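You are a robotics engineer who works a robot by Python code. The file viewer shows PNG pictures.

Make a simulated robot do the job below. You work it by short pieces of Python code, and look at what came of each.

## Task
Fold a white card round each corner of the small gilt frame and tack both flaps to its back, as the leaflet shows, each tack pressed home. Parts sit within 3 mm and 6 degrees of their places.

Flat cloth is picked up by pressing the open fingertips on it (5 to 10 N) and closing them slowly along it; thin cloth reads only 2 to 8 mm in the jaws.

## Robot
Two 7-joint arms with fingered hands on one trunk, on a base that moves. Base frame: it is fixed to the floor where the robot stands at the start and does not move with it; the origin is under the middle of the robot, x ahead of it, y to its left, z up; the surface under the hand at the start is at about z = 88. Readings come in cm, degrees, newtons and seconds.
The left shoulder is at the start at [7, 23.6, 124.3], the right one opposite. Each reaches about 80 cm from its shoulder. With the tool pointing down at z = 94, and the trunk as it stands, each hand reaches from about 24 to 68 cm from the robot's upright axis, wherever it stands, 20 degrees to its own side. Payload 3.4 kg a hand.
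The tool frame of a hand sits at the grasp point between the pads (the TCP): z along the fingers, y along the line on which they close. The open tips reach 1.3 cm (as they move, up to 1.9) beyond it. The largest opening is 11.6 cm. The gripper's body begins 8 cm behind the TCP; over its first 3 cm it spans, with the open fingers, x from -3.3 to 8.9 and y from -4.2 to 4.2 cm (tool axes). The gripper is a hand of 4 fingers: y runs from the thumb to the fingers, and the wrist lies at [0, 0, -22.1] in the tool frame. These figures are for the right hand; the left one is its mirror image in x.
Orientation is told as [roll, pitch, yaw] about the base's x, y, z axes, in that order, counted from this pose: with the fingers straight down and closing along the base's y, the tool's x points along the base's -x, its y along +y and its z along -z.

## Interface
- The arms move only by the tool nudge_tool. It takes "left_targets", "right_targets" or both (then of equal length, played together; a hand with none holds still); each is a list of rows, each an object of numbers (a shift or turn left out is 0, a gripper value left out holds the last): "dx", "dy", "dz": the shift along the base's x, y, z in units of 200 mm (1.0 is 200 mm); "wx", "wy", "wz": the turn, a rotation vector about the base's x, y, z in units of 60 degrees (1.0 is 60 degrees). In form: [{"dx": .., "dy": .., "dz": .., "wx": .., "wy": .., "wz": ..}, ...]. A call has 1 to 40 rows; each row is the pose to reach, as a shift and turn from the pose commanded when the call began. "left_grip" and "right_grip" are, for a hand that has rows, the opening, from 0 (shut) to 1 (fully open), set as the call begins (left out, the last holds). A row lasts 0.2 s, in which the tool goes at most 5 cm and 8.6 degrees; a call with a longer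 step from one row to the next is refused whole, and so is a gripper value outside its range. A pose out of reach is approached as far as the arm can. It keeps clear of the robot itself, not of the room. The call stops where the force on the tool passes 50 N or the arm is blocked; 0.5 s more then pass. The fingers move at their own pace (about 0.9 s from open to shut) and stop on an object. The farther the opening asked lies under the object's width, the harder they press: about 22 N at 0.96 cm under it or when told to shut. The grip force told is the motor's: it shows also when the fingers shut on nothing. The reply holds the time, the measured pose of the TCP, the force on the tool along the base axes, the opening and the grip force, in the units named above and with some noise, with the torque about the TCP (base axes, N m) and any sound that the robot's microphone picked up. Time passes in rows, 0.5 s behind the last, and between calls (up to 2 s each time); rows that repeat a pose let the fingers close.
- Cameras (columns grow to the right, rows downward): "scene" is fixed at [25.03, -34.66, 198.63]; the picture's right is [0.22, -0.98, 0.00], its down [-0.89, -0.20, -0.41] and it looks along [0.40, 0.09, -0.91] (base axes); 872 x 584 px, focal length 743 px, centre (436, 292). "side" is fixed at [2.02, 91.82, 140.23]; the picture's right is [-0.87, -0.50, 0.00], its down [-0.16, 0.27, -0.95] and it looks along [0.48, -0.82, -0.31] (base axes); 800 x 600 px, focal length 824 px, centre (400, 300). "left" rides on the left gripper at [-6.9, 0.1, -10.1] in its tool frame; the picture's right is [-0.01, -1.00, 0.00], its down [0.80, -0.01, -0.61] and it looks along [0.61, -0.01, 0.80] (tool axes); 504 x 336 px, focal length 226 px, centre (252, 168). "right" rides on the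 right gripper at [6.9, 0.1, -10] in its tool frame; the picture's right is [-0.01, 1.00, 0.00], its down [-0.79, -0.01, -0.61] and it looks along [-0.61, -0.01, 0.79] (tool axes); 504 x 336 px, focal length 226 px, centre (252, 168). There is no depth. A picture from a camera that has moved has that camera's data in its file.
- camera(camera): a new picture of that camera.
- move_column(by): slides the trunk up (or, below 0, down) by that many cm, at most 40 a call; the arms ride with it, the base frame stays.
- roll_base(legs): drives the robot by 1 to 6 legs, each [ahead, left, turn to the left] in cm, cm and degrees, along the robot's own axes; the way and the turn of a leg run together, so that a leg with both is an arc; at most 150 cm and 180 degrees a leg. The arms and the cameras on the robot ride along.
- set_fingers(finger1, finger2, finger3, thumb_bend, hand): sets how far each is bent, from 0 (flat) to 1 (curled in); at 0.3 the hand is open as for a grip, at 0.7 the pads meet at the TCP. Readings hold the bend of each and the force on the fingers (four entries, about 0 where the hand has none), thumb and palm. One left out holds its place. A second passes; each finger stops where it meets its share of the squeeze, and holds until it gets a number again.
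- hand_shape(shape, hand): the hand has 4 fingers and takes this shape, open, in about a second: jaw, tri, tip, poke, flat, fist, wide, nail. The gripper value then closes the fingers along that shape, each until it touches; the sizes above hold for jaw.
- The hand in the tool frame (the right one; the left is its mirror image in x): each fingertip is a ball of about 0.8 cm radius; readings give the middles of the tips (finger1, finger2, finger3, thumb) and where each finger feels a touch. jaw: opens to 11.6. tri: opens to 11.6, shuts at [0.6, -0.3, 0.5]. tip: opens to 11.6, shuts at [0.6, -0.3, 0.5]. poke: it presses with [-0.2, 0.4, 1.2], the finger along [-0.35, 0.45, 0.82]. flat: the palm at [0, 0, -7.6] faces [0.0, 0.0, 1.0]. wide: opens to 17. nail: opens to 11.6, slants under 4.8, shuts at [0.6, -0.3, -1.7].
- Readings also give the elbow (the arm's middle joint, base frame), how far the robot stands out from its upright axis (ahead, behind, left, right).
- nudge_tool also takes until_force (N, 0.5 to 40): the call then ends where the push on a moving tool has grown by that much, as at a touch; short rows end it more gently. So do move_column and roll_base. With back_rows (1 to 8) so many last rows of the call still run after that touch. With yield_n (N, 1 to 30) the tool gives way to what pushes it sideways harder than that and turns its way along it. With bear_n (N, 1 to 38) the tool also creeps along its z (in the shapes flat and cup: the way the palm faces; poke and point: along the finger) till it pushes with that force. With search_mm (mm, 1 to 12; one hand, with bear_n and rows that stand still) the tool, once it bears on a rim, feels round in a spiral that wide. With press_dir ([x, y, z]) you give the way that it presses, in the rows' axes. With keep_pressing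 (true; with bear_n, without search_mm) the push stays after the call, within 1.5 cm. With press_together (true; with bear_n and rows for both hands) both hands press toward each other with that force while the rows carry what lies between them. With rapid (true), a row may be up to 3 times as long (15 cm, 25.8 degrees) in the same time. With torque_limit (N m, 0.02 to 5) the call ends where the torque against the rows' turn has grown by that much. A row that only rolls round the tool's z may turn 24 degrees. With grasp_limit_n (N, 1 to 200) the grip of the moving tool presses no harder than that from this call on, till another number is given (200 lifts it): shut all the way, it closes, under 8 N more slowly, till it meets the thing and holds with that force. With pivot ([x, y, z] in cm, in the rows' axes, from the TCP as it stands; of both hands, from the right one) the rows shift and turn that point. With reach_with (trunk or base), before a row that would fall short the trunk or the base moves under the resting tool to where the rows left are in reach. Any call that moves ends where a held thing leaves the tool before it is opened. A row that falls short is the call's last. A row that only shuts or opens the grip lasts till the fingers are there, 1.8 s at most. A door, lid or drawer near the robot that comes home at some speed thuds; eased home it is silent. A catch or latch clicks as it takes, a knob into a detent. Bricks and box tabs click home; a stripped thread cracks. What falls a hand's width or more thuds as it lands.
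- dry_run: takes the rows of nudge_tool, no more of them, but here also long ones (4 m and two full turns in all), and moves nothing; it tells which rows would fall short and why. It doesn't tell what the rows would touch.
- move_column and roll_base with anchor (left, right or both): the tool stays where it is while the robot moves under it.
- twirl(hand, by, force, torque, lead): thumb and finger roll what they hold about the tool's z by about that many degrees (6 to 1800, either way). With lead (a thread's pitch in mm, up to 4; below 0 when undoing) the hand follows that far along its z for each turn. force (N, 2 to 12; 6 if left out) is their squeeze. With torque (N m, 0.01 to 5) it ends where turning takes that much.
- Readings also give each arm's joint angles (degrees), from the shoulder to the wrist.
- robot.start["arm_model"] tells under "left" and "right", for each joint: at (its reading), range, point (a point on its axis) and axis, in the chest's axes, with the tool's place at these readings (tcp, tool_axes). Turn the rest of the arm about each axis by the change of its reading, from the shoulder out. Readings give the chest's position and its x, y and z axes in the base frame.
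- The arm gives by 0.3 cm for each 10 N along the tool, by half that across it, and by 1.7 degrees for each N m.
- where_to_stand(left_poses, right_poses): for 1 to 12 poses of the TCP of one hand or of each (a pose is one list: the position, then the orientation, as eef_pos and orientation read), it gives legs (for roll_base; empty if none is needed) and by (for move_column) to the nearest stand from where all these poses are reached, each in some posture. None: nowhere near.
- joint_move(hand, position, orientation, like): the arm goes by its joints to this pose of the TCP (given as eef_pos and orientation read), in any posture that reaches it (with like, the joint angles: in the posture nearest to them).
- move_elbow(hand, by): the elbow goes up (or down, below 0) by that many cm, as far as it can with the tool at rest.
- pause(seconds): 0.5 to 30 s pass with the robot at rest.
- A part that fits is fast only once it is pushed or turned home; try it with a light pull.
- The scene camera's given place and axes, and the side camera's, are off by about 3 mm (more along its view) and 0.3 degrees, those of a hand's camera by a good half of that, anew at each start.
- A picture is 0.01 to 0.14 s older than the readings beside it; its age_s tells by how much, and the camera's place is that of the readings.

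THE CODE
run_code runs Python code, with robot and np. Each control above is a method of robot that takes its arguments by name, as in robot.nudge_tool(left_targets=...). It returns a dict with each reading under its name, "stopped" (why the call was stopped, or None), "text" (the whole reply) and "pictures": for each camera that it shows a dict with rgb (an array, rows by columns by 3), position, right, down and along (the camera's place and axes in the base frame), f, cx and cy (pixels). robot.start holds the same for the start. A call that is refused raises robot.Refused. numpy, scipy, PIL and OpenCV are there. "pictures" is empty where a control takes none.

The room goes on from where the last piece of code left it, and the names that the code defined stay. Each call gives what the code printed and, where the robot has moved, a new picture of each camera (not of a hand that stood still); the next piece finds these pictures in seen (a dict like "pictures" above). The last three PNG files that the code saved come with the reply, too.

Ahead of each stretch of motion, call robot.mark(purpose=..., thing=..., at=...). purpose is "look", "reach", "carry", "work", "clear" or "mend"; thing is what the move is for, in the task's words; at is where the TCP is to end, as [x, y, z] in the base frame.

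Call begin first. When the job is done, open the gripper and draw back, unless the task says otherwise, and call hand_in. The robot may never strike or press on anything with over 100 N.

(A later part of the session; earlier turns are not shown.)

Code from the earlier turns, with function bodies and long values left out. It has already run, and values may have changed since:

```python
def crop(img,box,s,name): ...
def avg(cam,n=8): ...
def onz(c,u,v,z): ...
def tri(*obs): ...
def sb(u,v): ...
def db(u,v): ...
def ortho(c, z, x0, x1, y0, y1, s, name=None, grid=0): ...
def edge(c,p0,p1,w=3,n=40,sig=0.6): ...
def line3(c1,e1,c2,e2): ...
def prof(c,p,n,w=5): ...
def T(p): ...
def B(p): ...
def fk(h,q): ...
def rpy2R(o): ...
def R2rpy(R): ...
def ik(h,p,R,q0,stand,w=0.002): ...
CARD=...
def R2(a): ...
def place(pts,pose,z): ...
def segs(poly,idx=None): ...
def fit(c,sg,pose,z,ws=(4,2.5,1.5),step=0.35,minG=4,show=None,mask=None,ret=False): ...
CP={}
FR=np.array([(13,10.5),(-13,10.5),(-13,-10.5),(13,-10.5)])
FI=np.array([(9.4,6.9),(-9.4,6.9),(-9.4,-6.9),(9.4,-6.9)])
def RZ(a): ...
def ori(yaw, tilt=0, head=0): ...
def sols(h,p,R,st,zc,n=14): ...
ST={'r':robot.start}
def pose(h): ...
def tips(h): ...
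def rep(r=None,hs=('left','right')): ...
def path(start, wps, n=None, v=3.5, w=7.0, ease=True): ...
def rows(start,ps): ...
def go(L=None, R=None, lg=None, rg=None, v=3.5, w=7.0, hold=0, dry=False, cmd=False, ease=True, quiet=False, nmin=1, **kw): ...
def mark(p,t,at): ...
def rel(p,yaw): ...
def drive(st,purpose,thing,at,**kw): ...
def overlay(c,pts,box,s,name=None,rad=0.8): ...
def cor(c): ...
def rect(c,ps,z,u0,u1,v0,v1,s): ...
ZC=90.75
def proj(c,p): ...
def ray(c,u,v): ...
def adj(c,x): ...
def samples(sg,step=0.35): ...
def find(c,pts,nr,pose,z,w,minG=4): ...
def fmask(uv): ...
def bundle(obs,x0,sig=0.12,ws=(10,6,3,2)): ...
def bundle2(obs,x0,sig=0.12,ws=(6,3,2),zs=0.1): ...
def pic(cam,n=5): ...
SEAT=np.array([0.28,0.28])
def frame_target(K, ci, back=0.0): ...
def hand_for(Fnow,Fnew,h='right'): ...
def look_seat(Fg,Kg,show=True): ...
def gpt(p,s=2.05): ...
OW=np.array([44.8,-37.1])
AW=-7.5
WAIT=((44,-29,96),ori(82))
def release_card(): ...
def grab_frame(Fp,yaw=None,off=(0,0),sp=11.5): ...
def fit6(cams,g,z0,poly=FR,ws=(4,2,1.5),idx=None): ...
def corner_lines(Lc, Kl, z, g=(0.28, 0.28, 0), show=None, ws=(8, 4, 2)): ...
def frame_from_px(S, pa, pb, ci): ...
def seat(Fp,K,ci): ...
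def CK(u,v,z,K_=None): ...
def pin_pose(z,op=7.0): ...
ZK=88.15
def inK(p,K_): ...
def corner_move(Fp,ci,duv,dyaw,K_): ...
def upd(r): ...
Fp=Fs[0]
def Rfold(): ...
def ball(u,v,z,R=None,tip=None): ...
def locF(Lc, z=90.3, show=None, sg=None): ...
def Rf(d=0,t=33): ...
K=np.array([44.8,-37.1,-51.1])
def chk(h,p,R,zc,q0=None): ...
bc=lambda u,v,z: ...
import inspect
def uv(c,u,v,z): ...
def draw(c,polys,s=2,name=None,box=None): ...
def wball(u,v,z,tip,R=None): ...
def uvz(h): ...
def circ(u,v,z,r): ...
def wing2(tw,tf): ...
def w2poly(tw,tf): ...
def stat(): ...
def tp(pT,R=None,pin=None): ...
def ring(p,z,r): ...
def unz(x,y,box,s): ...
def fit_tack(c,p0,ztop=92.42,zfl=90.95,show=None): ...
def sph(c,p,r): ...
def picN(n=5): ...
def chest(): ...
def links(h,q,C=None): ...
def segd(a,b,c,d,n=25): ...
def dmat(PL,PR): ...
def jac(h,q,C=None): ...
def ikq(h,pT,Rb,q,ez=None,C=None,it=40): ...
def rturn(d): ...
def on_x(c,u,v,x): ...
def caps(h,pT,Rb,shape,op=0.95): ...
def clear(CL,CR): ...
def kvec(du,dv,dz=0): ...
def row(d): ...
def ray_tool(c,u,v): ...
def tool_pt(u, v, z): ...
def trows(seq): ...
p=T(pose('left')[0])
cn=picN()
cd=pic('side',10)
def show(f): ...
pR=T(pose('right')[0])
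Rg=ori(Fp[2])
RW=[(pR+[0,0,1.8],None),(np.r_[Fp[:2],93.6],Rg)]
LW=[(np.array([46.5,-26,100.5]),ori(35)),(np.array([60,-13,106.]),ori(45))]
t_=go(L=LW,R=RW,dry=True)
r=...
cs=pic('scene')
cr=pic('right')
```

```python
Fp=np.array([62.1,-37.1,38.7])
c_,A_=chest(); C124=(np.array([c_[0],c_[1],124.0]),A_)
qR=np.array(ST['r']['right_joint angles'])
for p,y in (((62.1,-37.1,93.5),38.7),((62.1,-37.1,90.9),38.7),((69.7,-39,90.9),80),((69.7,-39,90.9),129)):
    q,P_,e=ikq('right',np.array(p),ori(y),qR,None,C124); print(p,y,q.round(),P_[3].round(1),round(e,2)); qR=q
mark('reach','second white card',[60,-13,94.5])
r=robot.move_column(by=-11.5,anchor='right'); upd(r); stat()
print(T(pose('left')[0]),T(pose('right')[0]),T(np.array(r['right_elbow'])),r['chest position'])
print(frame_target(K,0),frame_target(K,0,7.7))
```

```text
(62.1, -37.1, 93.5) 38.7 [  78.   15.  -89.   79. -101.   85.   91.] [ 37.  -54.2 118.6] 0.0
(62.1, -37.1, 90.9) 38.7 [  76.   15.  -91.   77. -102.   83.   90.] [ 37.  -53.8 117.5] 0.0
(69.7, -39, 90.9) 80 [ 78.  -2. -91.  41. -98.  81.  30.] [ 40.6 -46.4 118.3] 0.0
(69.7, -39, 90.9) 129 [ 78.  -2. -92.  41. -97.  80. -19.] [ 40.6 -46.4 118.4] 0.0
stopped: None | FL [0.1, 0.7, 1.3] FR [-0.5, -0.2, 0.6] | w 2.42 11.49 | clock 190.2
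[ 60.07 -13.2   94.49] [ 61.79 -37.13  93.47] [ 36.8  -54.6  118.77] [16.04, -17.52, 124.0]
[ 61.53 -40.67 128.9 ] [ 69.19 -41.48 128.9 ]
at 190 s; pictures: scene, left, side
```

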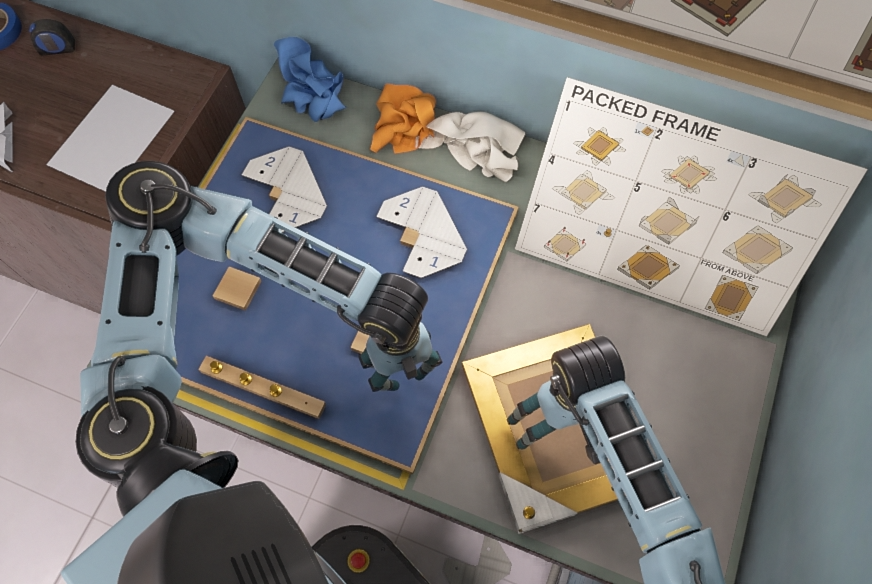

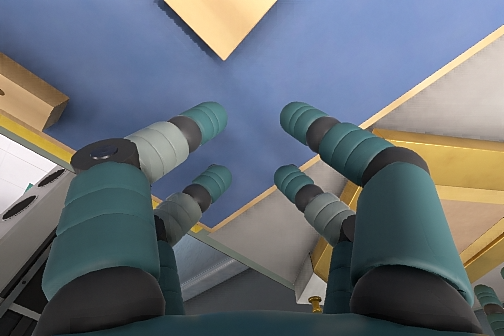

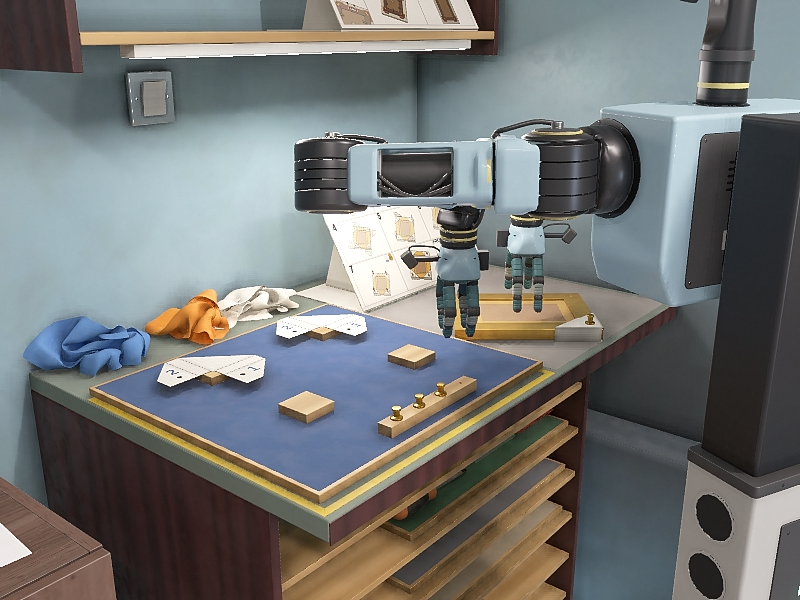

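```python
r=robot.hand_shape(shape='jaw',hand='left'); upd(r)
g=gpt(CP['B']); print(g)
LW=[(np.array([70,-10,97.5]),ori(45.2)),(np.r_[g[:2],96.5],ori(CP['B'][2]+135))]
RW=[(np.r_[Fp[:2],92.6],ori(Fp[2])),(np.r_[Fp[:2],91.6],ori(Fp[2]))]
t_=go(L=LW,R=RW,dry=True); print(t_)
if t_.startswith('every'):
    mark('reach','second white card and the frame',LW[-1][0])
    go(L=LW,R=RW,lg=10,rg=10.3,grasp_limit_n=200,quiet=True); stat()
cl=pic('left'); cr=pic('right')
fb=fit(cl,segs(CARD),CP['B'],ZC,ws=(8,4,2),mask=fmask,show='l.png'); print(fb)
cn=picN(); print(fit(cn,segs(CARD),CP['B'],ZC+0.1,ws=(12,6,4,2),mask=fmask))
print(fit(cr,segs(FR)+segs(FI),Fp,90.15,ws=(8,4,2),mask=fmask,show='r.png'))
```

```text
[85.03 -7.6  90.95]
every row is in reach
left fingertips at the last pose, as now bent (base frame): [[80.6, -14.0, 96.0], [77.5, -16.2, 96.0], [85.2, -26.6, 96.0], [88.3, -24.4, 96.0]]
right fingertips at the last pose, as now bent (base frame): [[50.9, -41.4, 91.2], [54.1, -39.4, 91.1], [60.8, -51.0, 91.2], [57.5, -52.9, 91.2]]
stopped: None | FL [-0.3, 1.0, 1.1] FR [0.2, -0.5, -0.3] | w 10.04 10.38 | clock 193.8
(array([ 83.6 ,  -6.14, -89.91]), 107, 139, 0.2)
(array([ 83.75,  -5.77, -89.93]), 98, 139, 0.32)
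(array([ 62.06, -37.22,  38.52]), 119, 444, 0.14)
at 194 s; pictures: scene, right, left, side, l.png, r.png
```

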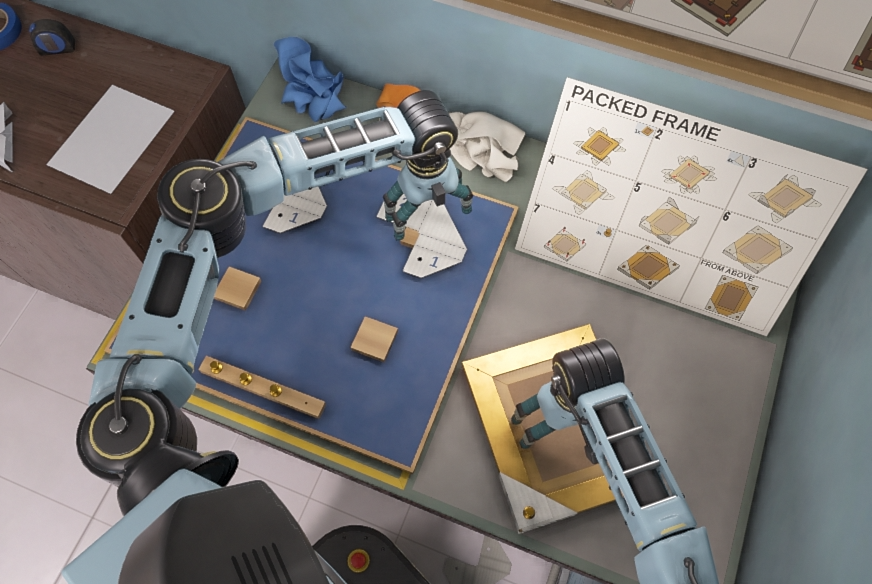

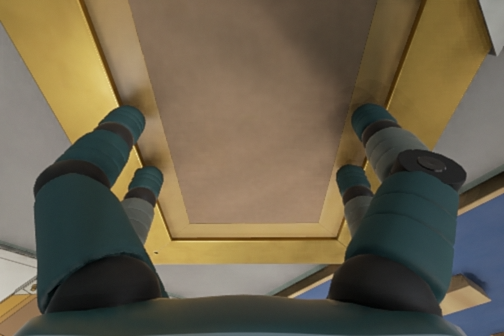

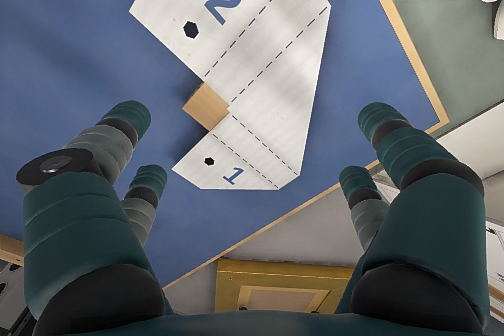

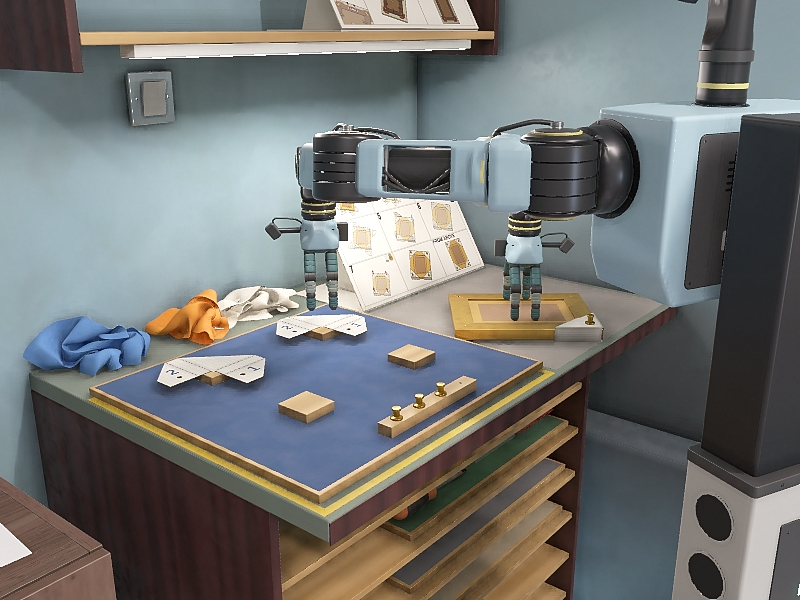

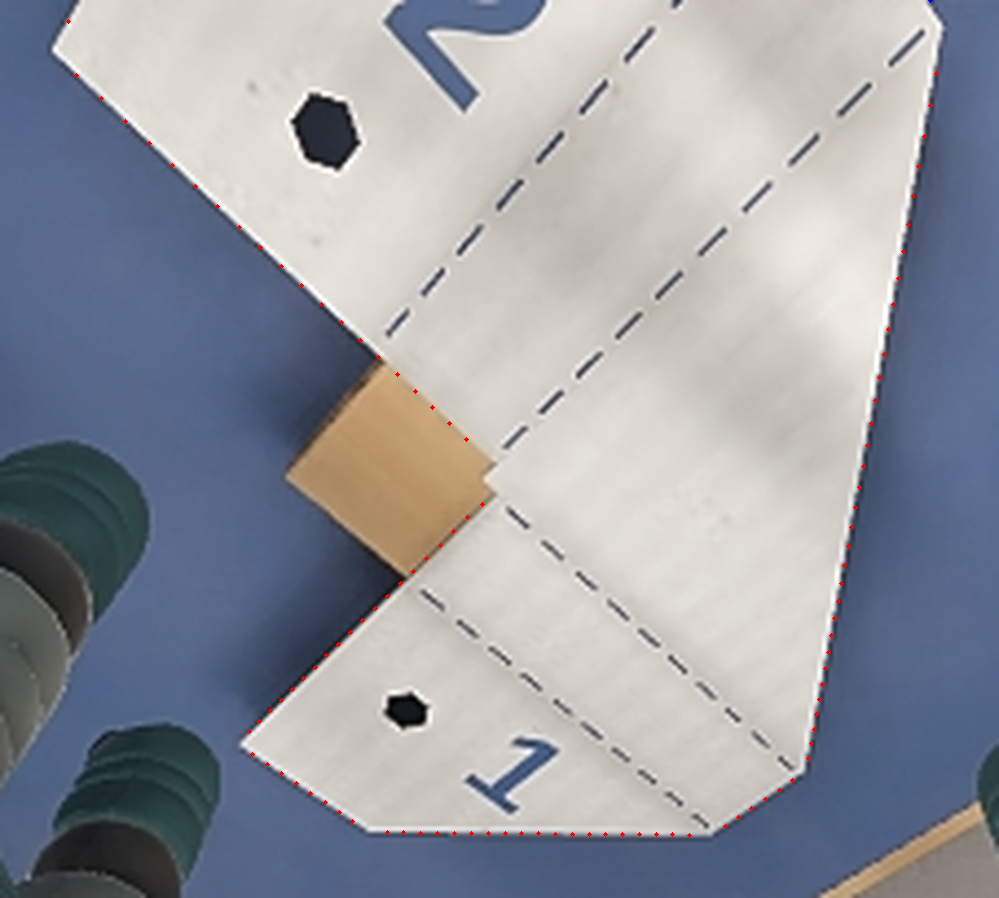

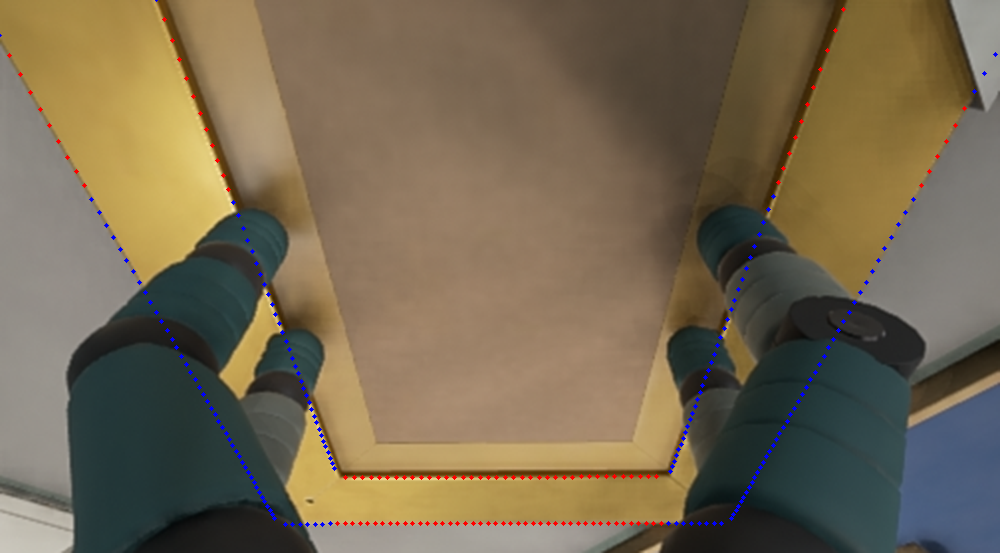

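```python
Fp=np.array([62.07,-37.18,38.55]); cb=np.array([83.68,-5.92,-89.92])
g=gpt(cb)
mark('reach','second white card and the frame',g)
go(L=[(np.r_[g[:2],93.0],ori(cb[2]+135)),(g,ori(cb[2]+135))],R=[(np.r_[Fp[:2],91.3],ori(Fp[2])),(np.r_[Fp[:2],90.92],ori(Fp[2]))],v=1.1,quiet=True); stat()
r=robot.nudge_tool(right_targets=[{}],right_grip=11.5/11.6); upd(r); stat()
print(r['right_fingertips'],r.get('right_touch'),r['right_finger forces'])
go(L=[(g,ori(cb[2]+135))],lg=6.8,grasp_limit_n=2.5,hold=5,quiet=True); stat()
r=ST['r']; print(r['left_fingertips'],r.get('left_touch'),r['left_finger forces'],r['right_finger forces'])
cl=pic('left'); print(fit(cl,segs(CARD),cb,ZC,ws=(10,6,4,2),mask=fmask,show='l.png'))
```

```text
stopped: None | FL [0.6, -0.5, -0.6] FR [-0.1, -1.7, 3.5] | w 10.04 10.35 | clock 195.8
stopped: None | FL [0.9, 0.1, -0.9] FR [-2.4, 1.5, 6.5] | w 10.04 11.56 | clock 196.9
[[1.86, 6.18, 0.56], [-1.87, 6.17, 0.57], [-1.95, -6.15, 0.73], [1.94, -6.18, 0.73]] [[1.89, 6.75, 1.02], [-1.79, 6.78, 1.03], [-1.9, -6.83, 1.08], [1.8, -6.83, 1.13]] [6.3, 6.0, 5.9, 0.1, 8.8, 0.0]
stopped: None | FL [-0.5, 0.3, -0.4] FR [-2.2, 1.6, 5.1] | w 7.37 11.48 | clock 198.8
[[-1.83, 4.52, 0.45], [1.87, 4.56, 0.45], [1.96, -4.44, 0.51], [-1.96, -4.53, 0.44]] [[-2.33, 4.05, 0.32], [2.14, 4.0, 0.26], [1.92, -3.82, 0.15], [-1.87, -3.85, 0.38]] [1.6, 1.9, 1.3, 0.0, 1.5, 0.0] [12.7, 15.0, 10.9, 0.0, 18.9, 0.0]
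(array([ 83.38,  -5.82, -89.41]), 82, 139, 0.3)
at 199 s; pictures: scene, right, left, side, l.png
```

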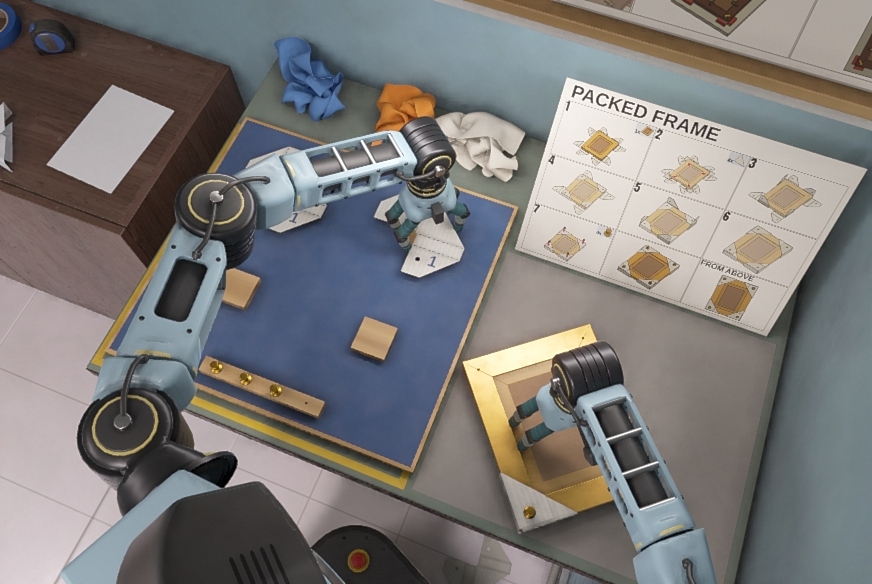

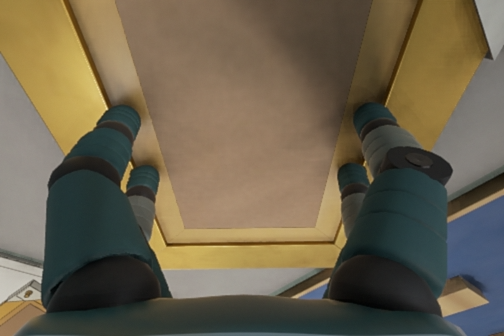

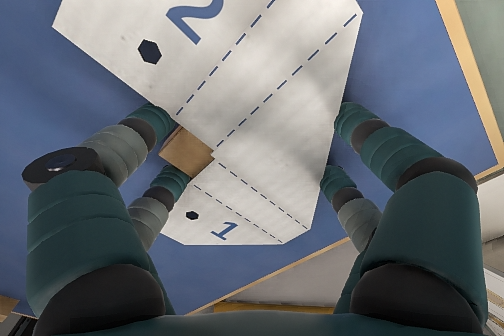

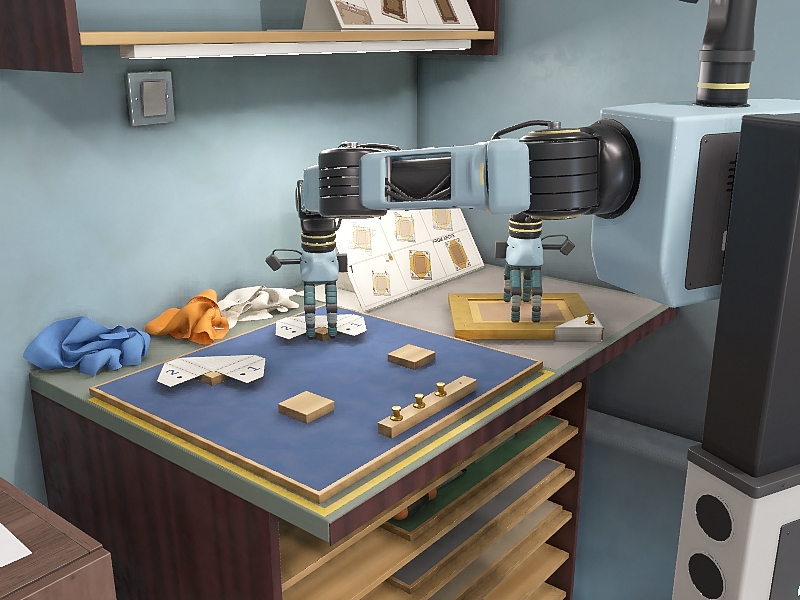

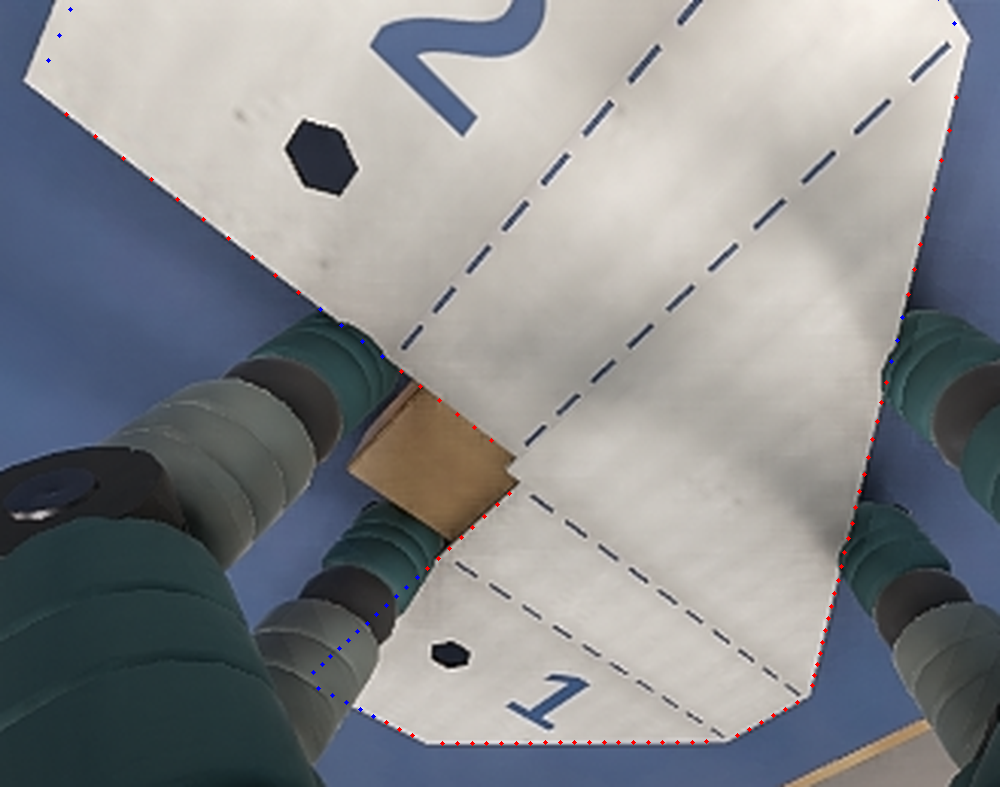

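```python
Fk=np.array([69.3,-41.4,128.9])
pz=T(pose('right')[0])[2]
RW=[hand_for(Fp,np.array(x)) for x in ((64.8,-39.2,50),(68.3,-41.0,85),(69.3,-41.4,131))]
print(RW[0][0],RW[-1][0])
t_=go(R=RW,v=1.3,w=5.5,dry=True); print(t_)
if t_.startswith('every'):
    mark('carry','gilt frame',RW[-1][0])
    go(R=RW,v=1.3,w=5.5,bear_n=4,quiet=True); stat()
r=ST['r']; print(r['right_eef_pos'],r['right_orientation'],r['right_fingertips'],r.get('right_touch'),r['right_finger forces'])
cr=pic('right'); cs=pic('scene')
print(fit(cr,segs(FR)+segs(FI),Fk,90.15,ws=(12,8,4,2),mask=fmask,show='r.png'))
print(fit(cs,segs(FR),Fk,90.15,ws=(8,4,2),show='s.png'))
```

```text
[ 64.62 -39.17  91.16] [ 69.24 -41.58  91.16]
every row is in reach
right fingertips at the last pose, as now bent (base frame): [[58.0, -56.6, 90.3], [56.0, -53.4, 90.2], [66.4, -46.8, 90.4], [68.5, -50.0, 90.4]]
stopped: None | FL [0.2, -0.4, -0.1] FR [-1.4, -0.6, 6.3] | w 7.37 11.38 | clock 203.4
[62.1, -51.75, 91.28] [0.4, -0.1, 121.4] [[1.86, 5.99, 0.71], [-1.91, 5.99, 0.77], [-1.89, -6.44, 0.65], [1.88, -6.34, 0.5]] [[2.01, 6.69, 1.25], [-2.23, 6.75, 1.16], [-1.71, -7.15, 1.09], [2.03, -7.15, 0.98]] [20.7, 25.0, 17.9, 0.0, 27.9, 0.0]
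(array([ 69.46, -41.36, 129.54]), 105, 444, 0.15)
(array([ 69.47, -41.74, 129.7 ]), 195, 264, 0.11)
at 204 s; pictures: scene, right, side, r.png, s.png
```

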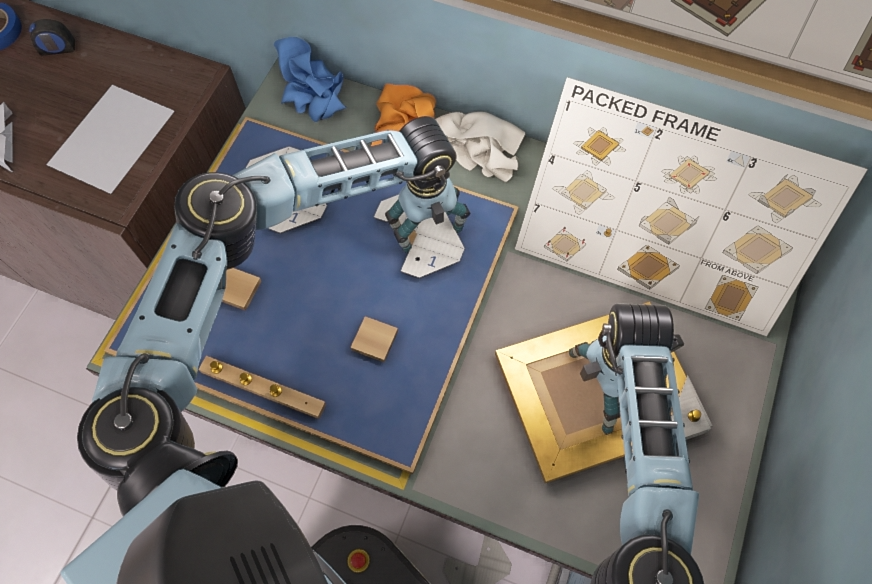

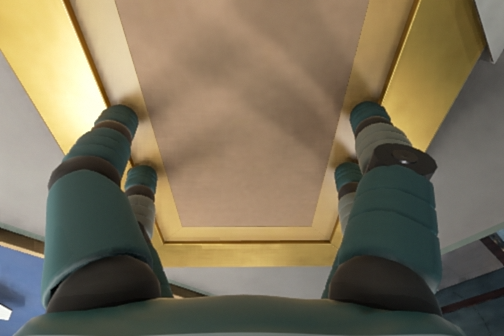

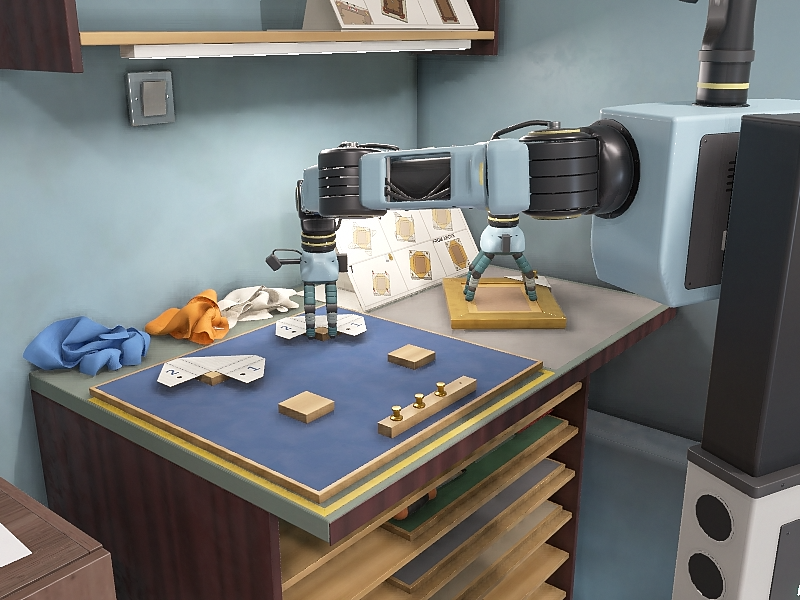

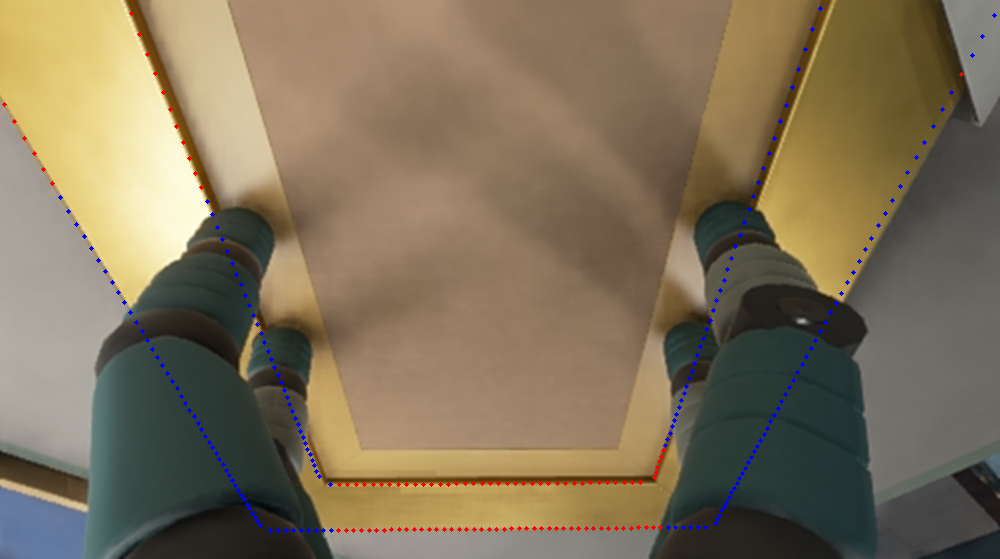

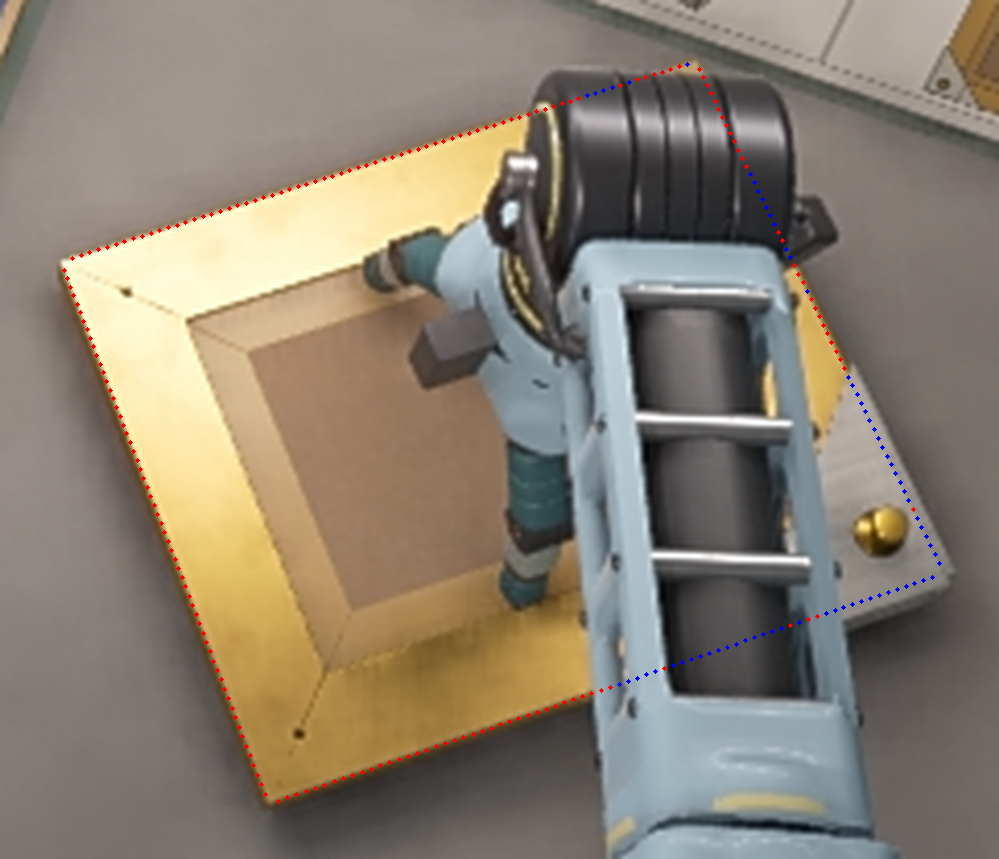

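```python
Fp=np.array([69.46,-41.5,129.6])
pd_=np.r_[OW+R2(AW)@[2.27,0],88.75]; Rd=ori(90+AW,7,AW)
p=T(pose('left')[0])
LW=[(p+[-0.2,0,2.2],None),(p+[-4,-3,4.8],ori(50)),(np.array([55,-26,96]),ori(75,4,AW)),(pd_+[-0.3,0.6,4.5],Rd),(pd_+[0,0,1.0],Rd)]
t_=go(L=LW+[(pd_,Rd)],dry=True); print(t_)
if t_.startswith('every'):
    mark('carry','second white card',pd_)
    go(L=LW,v=3.0,quiet=True); stat()
    if ST['r']['stopped'] is None:
        go(L=[(pd_,Rd)],v=0.3,ease=False,until_force=2,quiet=True); stat()
print(T(pose('left')[0]),ST['r']['left_finger forces'])
```

```text
every row is in reach
left fingertips at the last pose, as now bent (base frame): [[37.2, -41.0, 87.7], [36.1, -44.6, 87.7], [44.7, -47.1, 88.8], [45.7, -43.4, 88.8]]
stopped: None | FL [-0.4, 0.1, -0.2] FR [2.1, -1.3, 5.9] | w 7.32 11.53 | clock 209.2
stopped: None | FL [-0.9, -0.3, 0.2] FR [-0.7, 0.2, 6.4] | w 7.32 11.48 | clock 210.7
[ 46.87 -37.37  88.92] [2.0, 1.6, 1.1, 0.1, 1.4, 0.0]
at 211 s; pictures: scene, left, side
```

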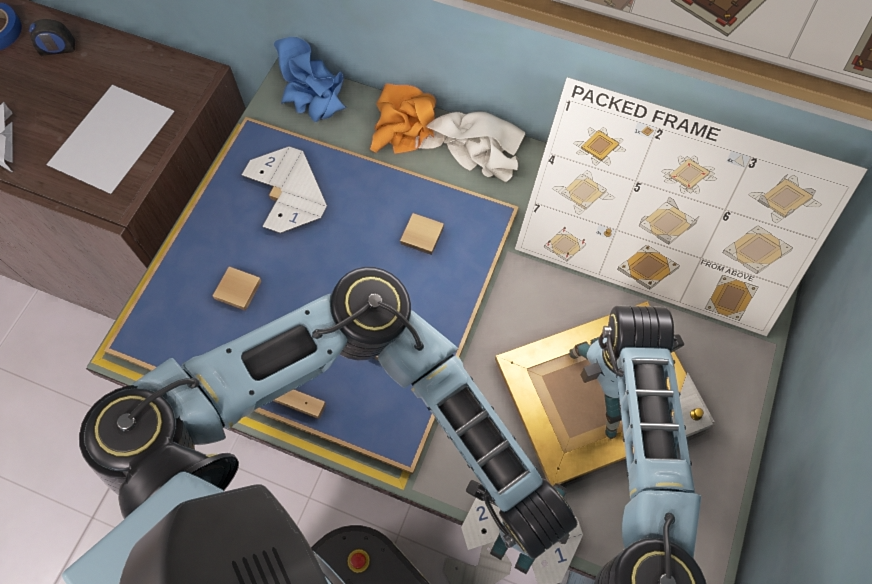

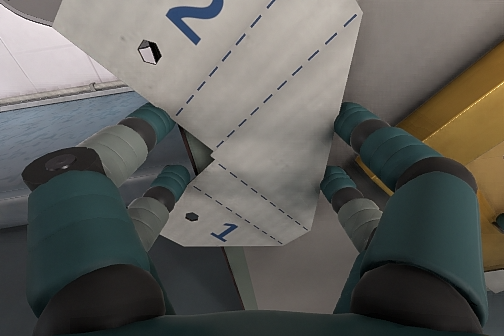

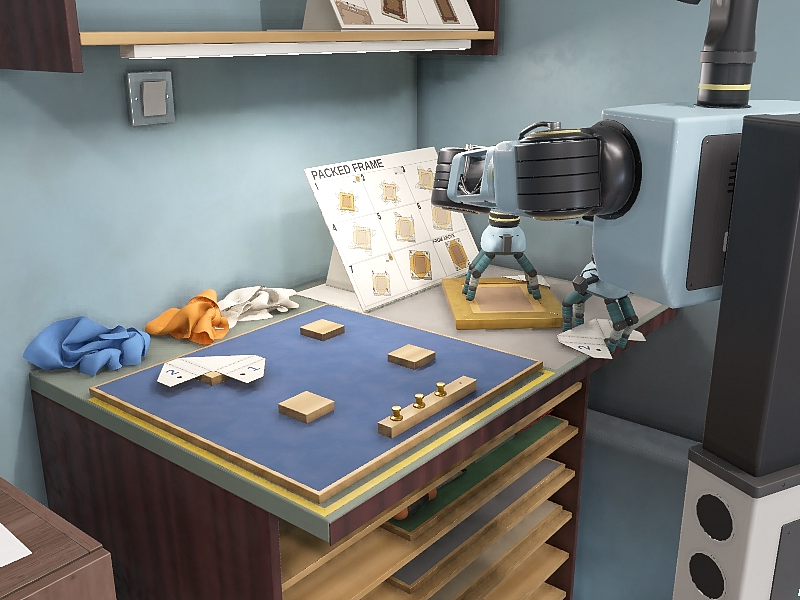

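```python
print(pin_pose(89.45), inK(B(pin_pose(89.45)[0]),K))
def pinp(z,K_=None,c=(-3.2,4.2),op=7.0):
    K_=K if K_ is None else K_
    p=CK(c[0],c[1],z,K_); p=np.r_[p[:2]-R2(K_[2]+45)@[op/2+0.8,0],z]
    return p,ori(K_[2]+135)
print(pinp(89.45))
p=T(pose('left')[0])
mark('clear','second white card',pinp(92.0)[0])
go(L=[(p,None)],lg=9.0,hold=1,quiet=True); stat()
LW=[(p+[-0.3,0.3,2.6],None),(pinp(92.3)[0],pinp(92.3)[1])]
t_=go(L=LW+[pinp(89.2)],dry=True); print(t_)
go(L=LW,v=2.5,quiet=True); stat()
cl=pic('left'); cn=picN()
print(fit(cl,segs(CARD),K,ZK,ws=(14,8,4,2),mask=fmask,show='l.png'))
print(fit(cn,segs(CARD),K,ZK+0.1,ws=(14,8,4,2),mask=fmask))
cs=pic('scene'); print(fit(cs,segs(CARD),K,ZK,ws=(5,3,2),show='s.png'))
```

```text
(array([ 42.25, -31.85,  89.45]), array([[-0.26, -0.97,  0.  ],
       [-0.97,  0.26,  0.  ],
       [ 0.  ,  0.  , -1.  ]])) [-5.69  1.31 89.45]
(array([ 41.78, -31.52,  89.45]), array([[-0.26, -0.97,  0.  ],
       [-0.97,  0.26,  0.  ],
       [ 0.  ,  0.  , -1.  ]]))
stopped: None | FL [0.0, -0.3, 0.2] FR [1.0, 0.2, 6.1] | w 9.05 11.54 | clock 212.3
every row is in reach
left fingertips at the last pose, as now bent (base frame): [[32.0, -34.4, 88.7], [31.1, -38.1, 88.6], [41.3, -40.8, 88.6], [42.3, -37.1, 88.6]]
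stopped: None | FL [0.9, 0.9, 0.4] FR [1.5, 1.0, 6.4] | w 9.05 11.45 | clock 214.4
(array([ 44.89, -37.35, -52.19]), 98, 139, 0.1)
(array([ 44.84, -36.9 , -50.68]), 75, 139, 0.71)
(array([ 44.73, -37.49, -51.88]), 105, 139, 0.18)
at 214 s; pictures: scene, left, side, l.png, s.png
```

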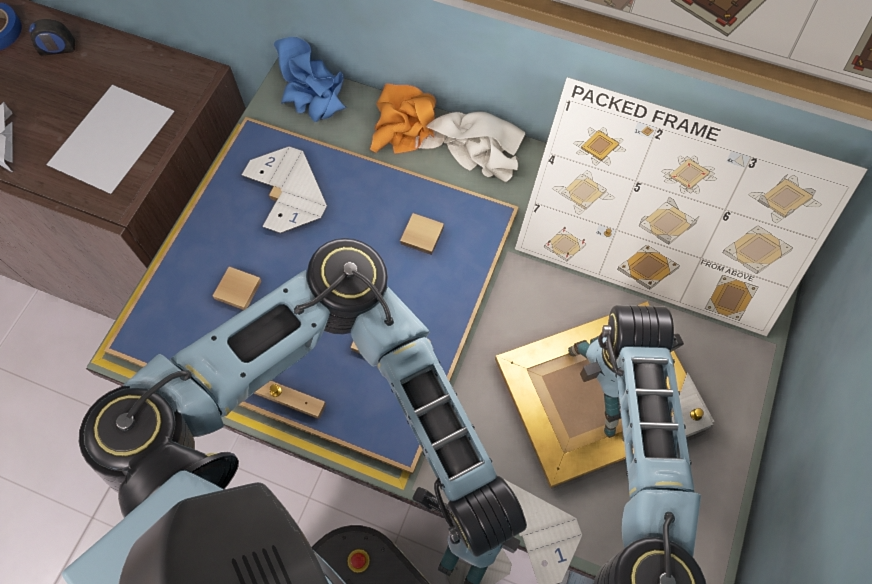

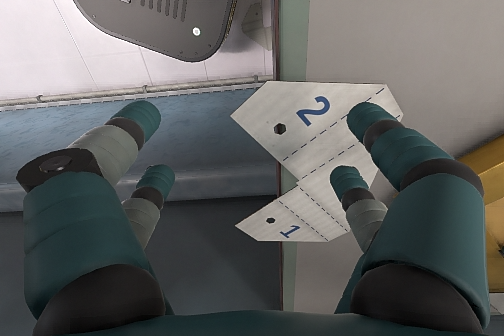

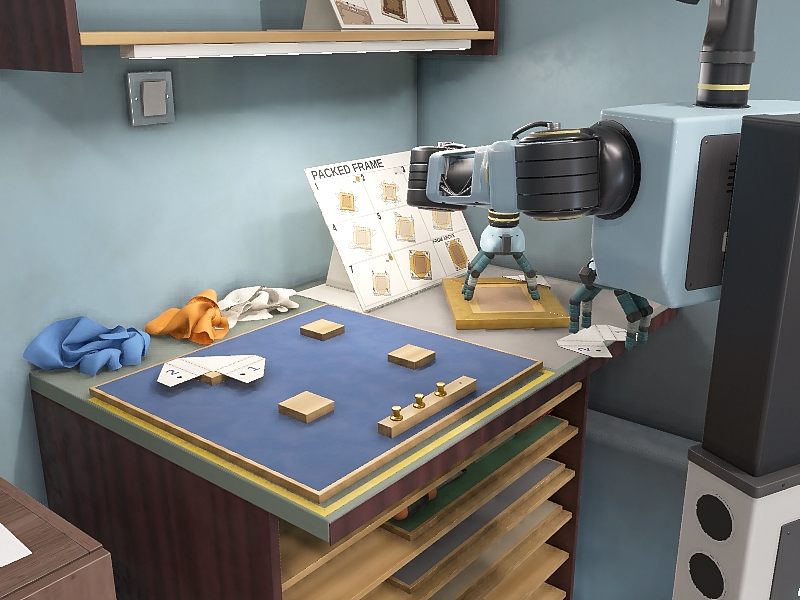

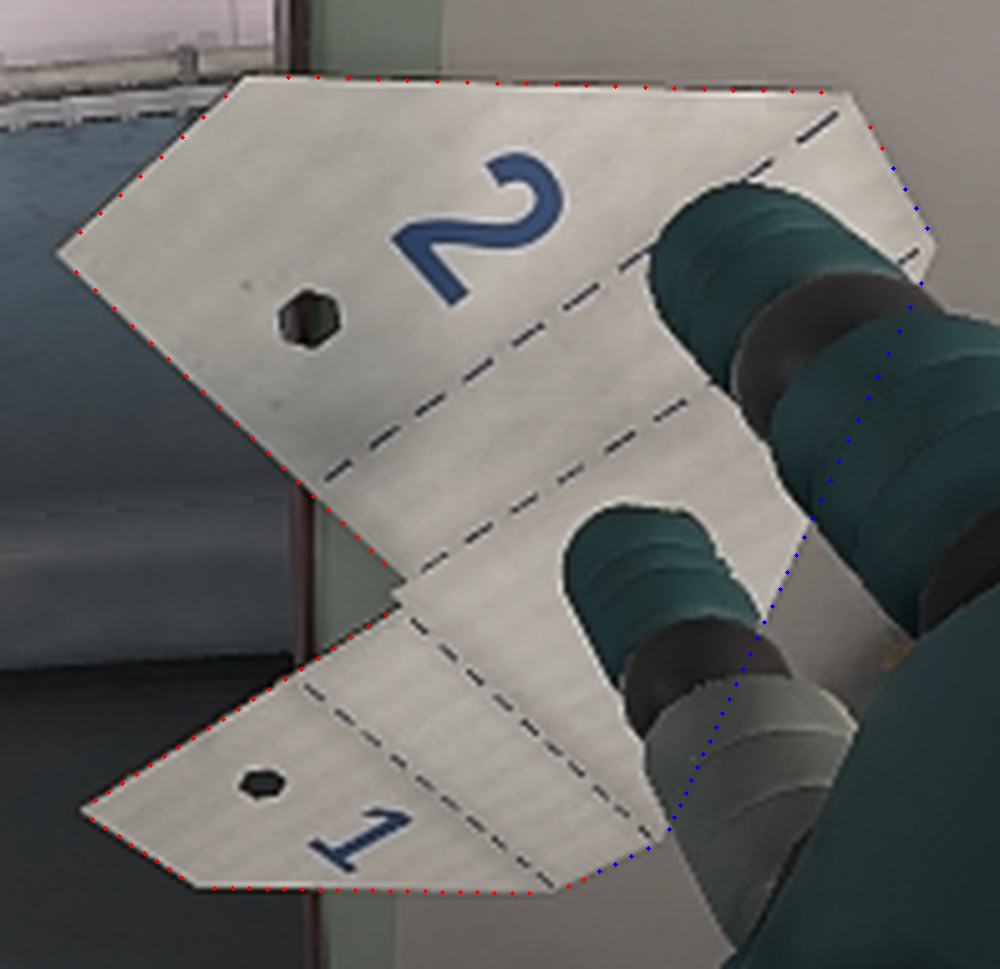

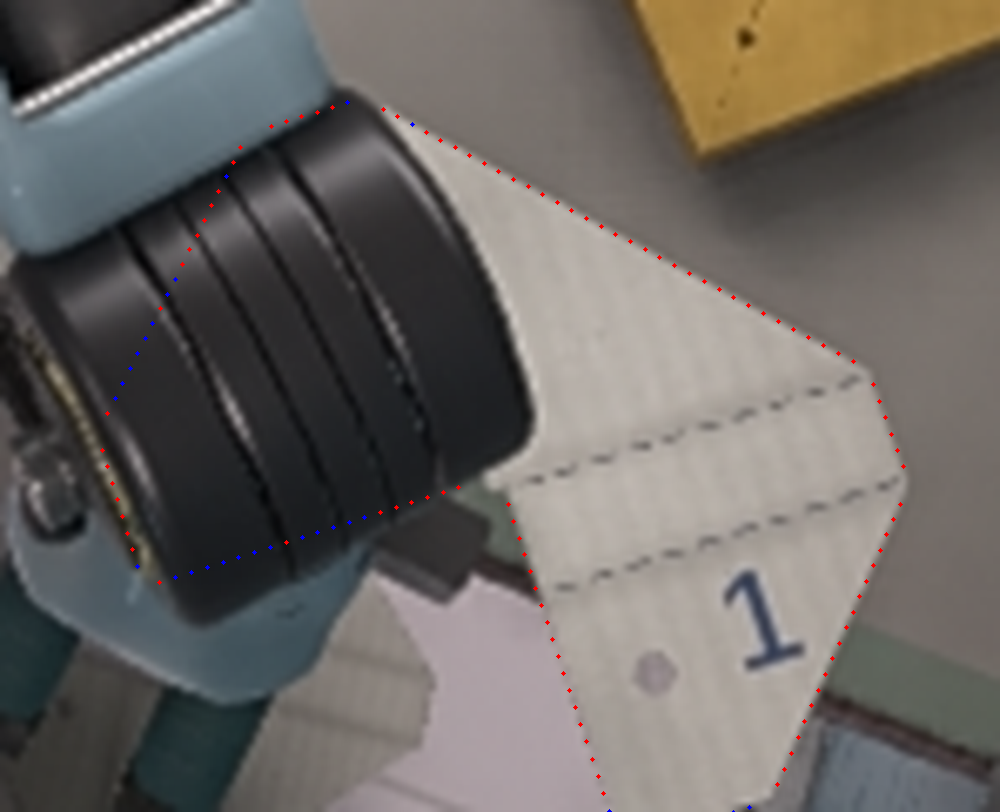

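```python
K=np.array([44.85,-37.3,-52.1]); Ks=np.array([44.73,-37.49,-51.9])
mark('work','second white card',pinp(89.45)[0])
go(L=[pinp(91.0),pinp(90.0)],lg=7.0,grasp_limit_n=200,v=1.2,quiet=True); stat()
go(L=[pinp(89.1)],v=0.25,ease=False,until_force=4,quiet=True); stat()
r=ST['r']; print(uvz('left'),T(pose('left')[0]))
print(r['right_eef_pos'],r['right_orientation'],r['right_fingertips'],r.get('right_touch'),r['right_finger forces'])
cr=pic('right'); cs=pic('scene')
print(fit(cr,segs(FR)+segs(FI),Fp,90.15,ws=(12,8,4,2),mask=fmask,show='r.png'))
print(fit(cs,segs(FR),Fp,90.15,ws=(8,4,2)))
print(fit(cs,segs(CARD),Ks,ZK,ws=(5,3,2)))
```

```text
stopped: None | FL [0.0, -0.1, 0.4] FR [0.1, 1.3, 3.9] | w 7.01 11.49 | clock 215.8
clock: 217.4
stopped: stopped in row 4 (left hand): the force on the tool changed by as much as was asked; the commanded pose now lies on the row's line, as far along as the tool got | FL [-0.6, -0.1, 2.0] FR [-0.9, -0.1, 2.2] | w 7.01 11.47 | clock 217.4
[[-10.7   -0.44  88.98]
 [ -7.96  -3.05  88.97]
 [ -1.99   2.93  88.92]
 [ -4.49   5.61  88.89]] [ 41.95 -31.56  89.44]
[62.29, -51.82, 91.4] [-0.2, 0.1, 122.2] [[1.94, 6.48, 0.38], [-1.87, 6.49, 0.55], [-1.86, -6.53, 0.52], [1.78, -6.52, 0.5]] [None, None, [-1.87, -6.68, 1.22], [1.83, -6.66, 1.23]] [0.0, 0.0, 0.6, 0.0, 1.8, 0.0]
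(array([ 69.35, -41.82, 131.51]), 113, 444, 0.12)
(array([ 69.28, -42.04, 131.84]), 208, 264, 0.11)
(array([ 44.77, -37.49, -51.81]), 98, 139, 0.13)
at 217 s; pictures: scene, left, side, r.png
```

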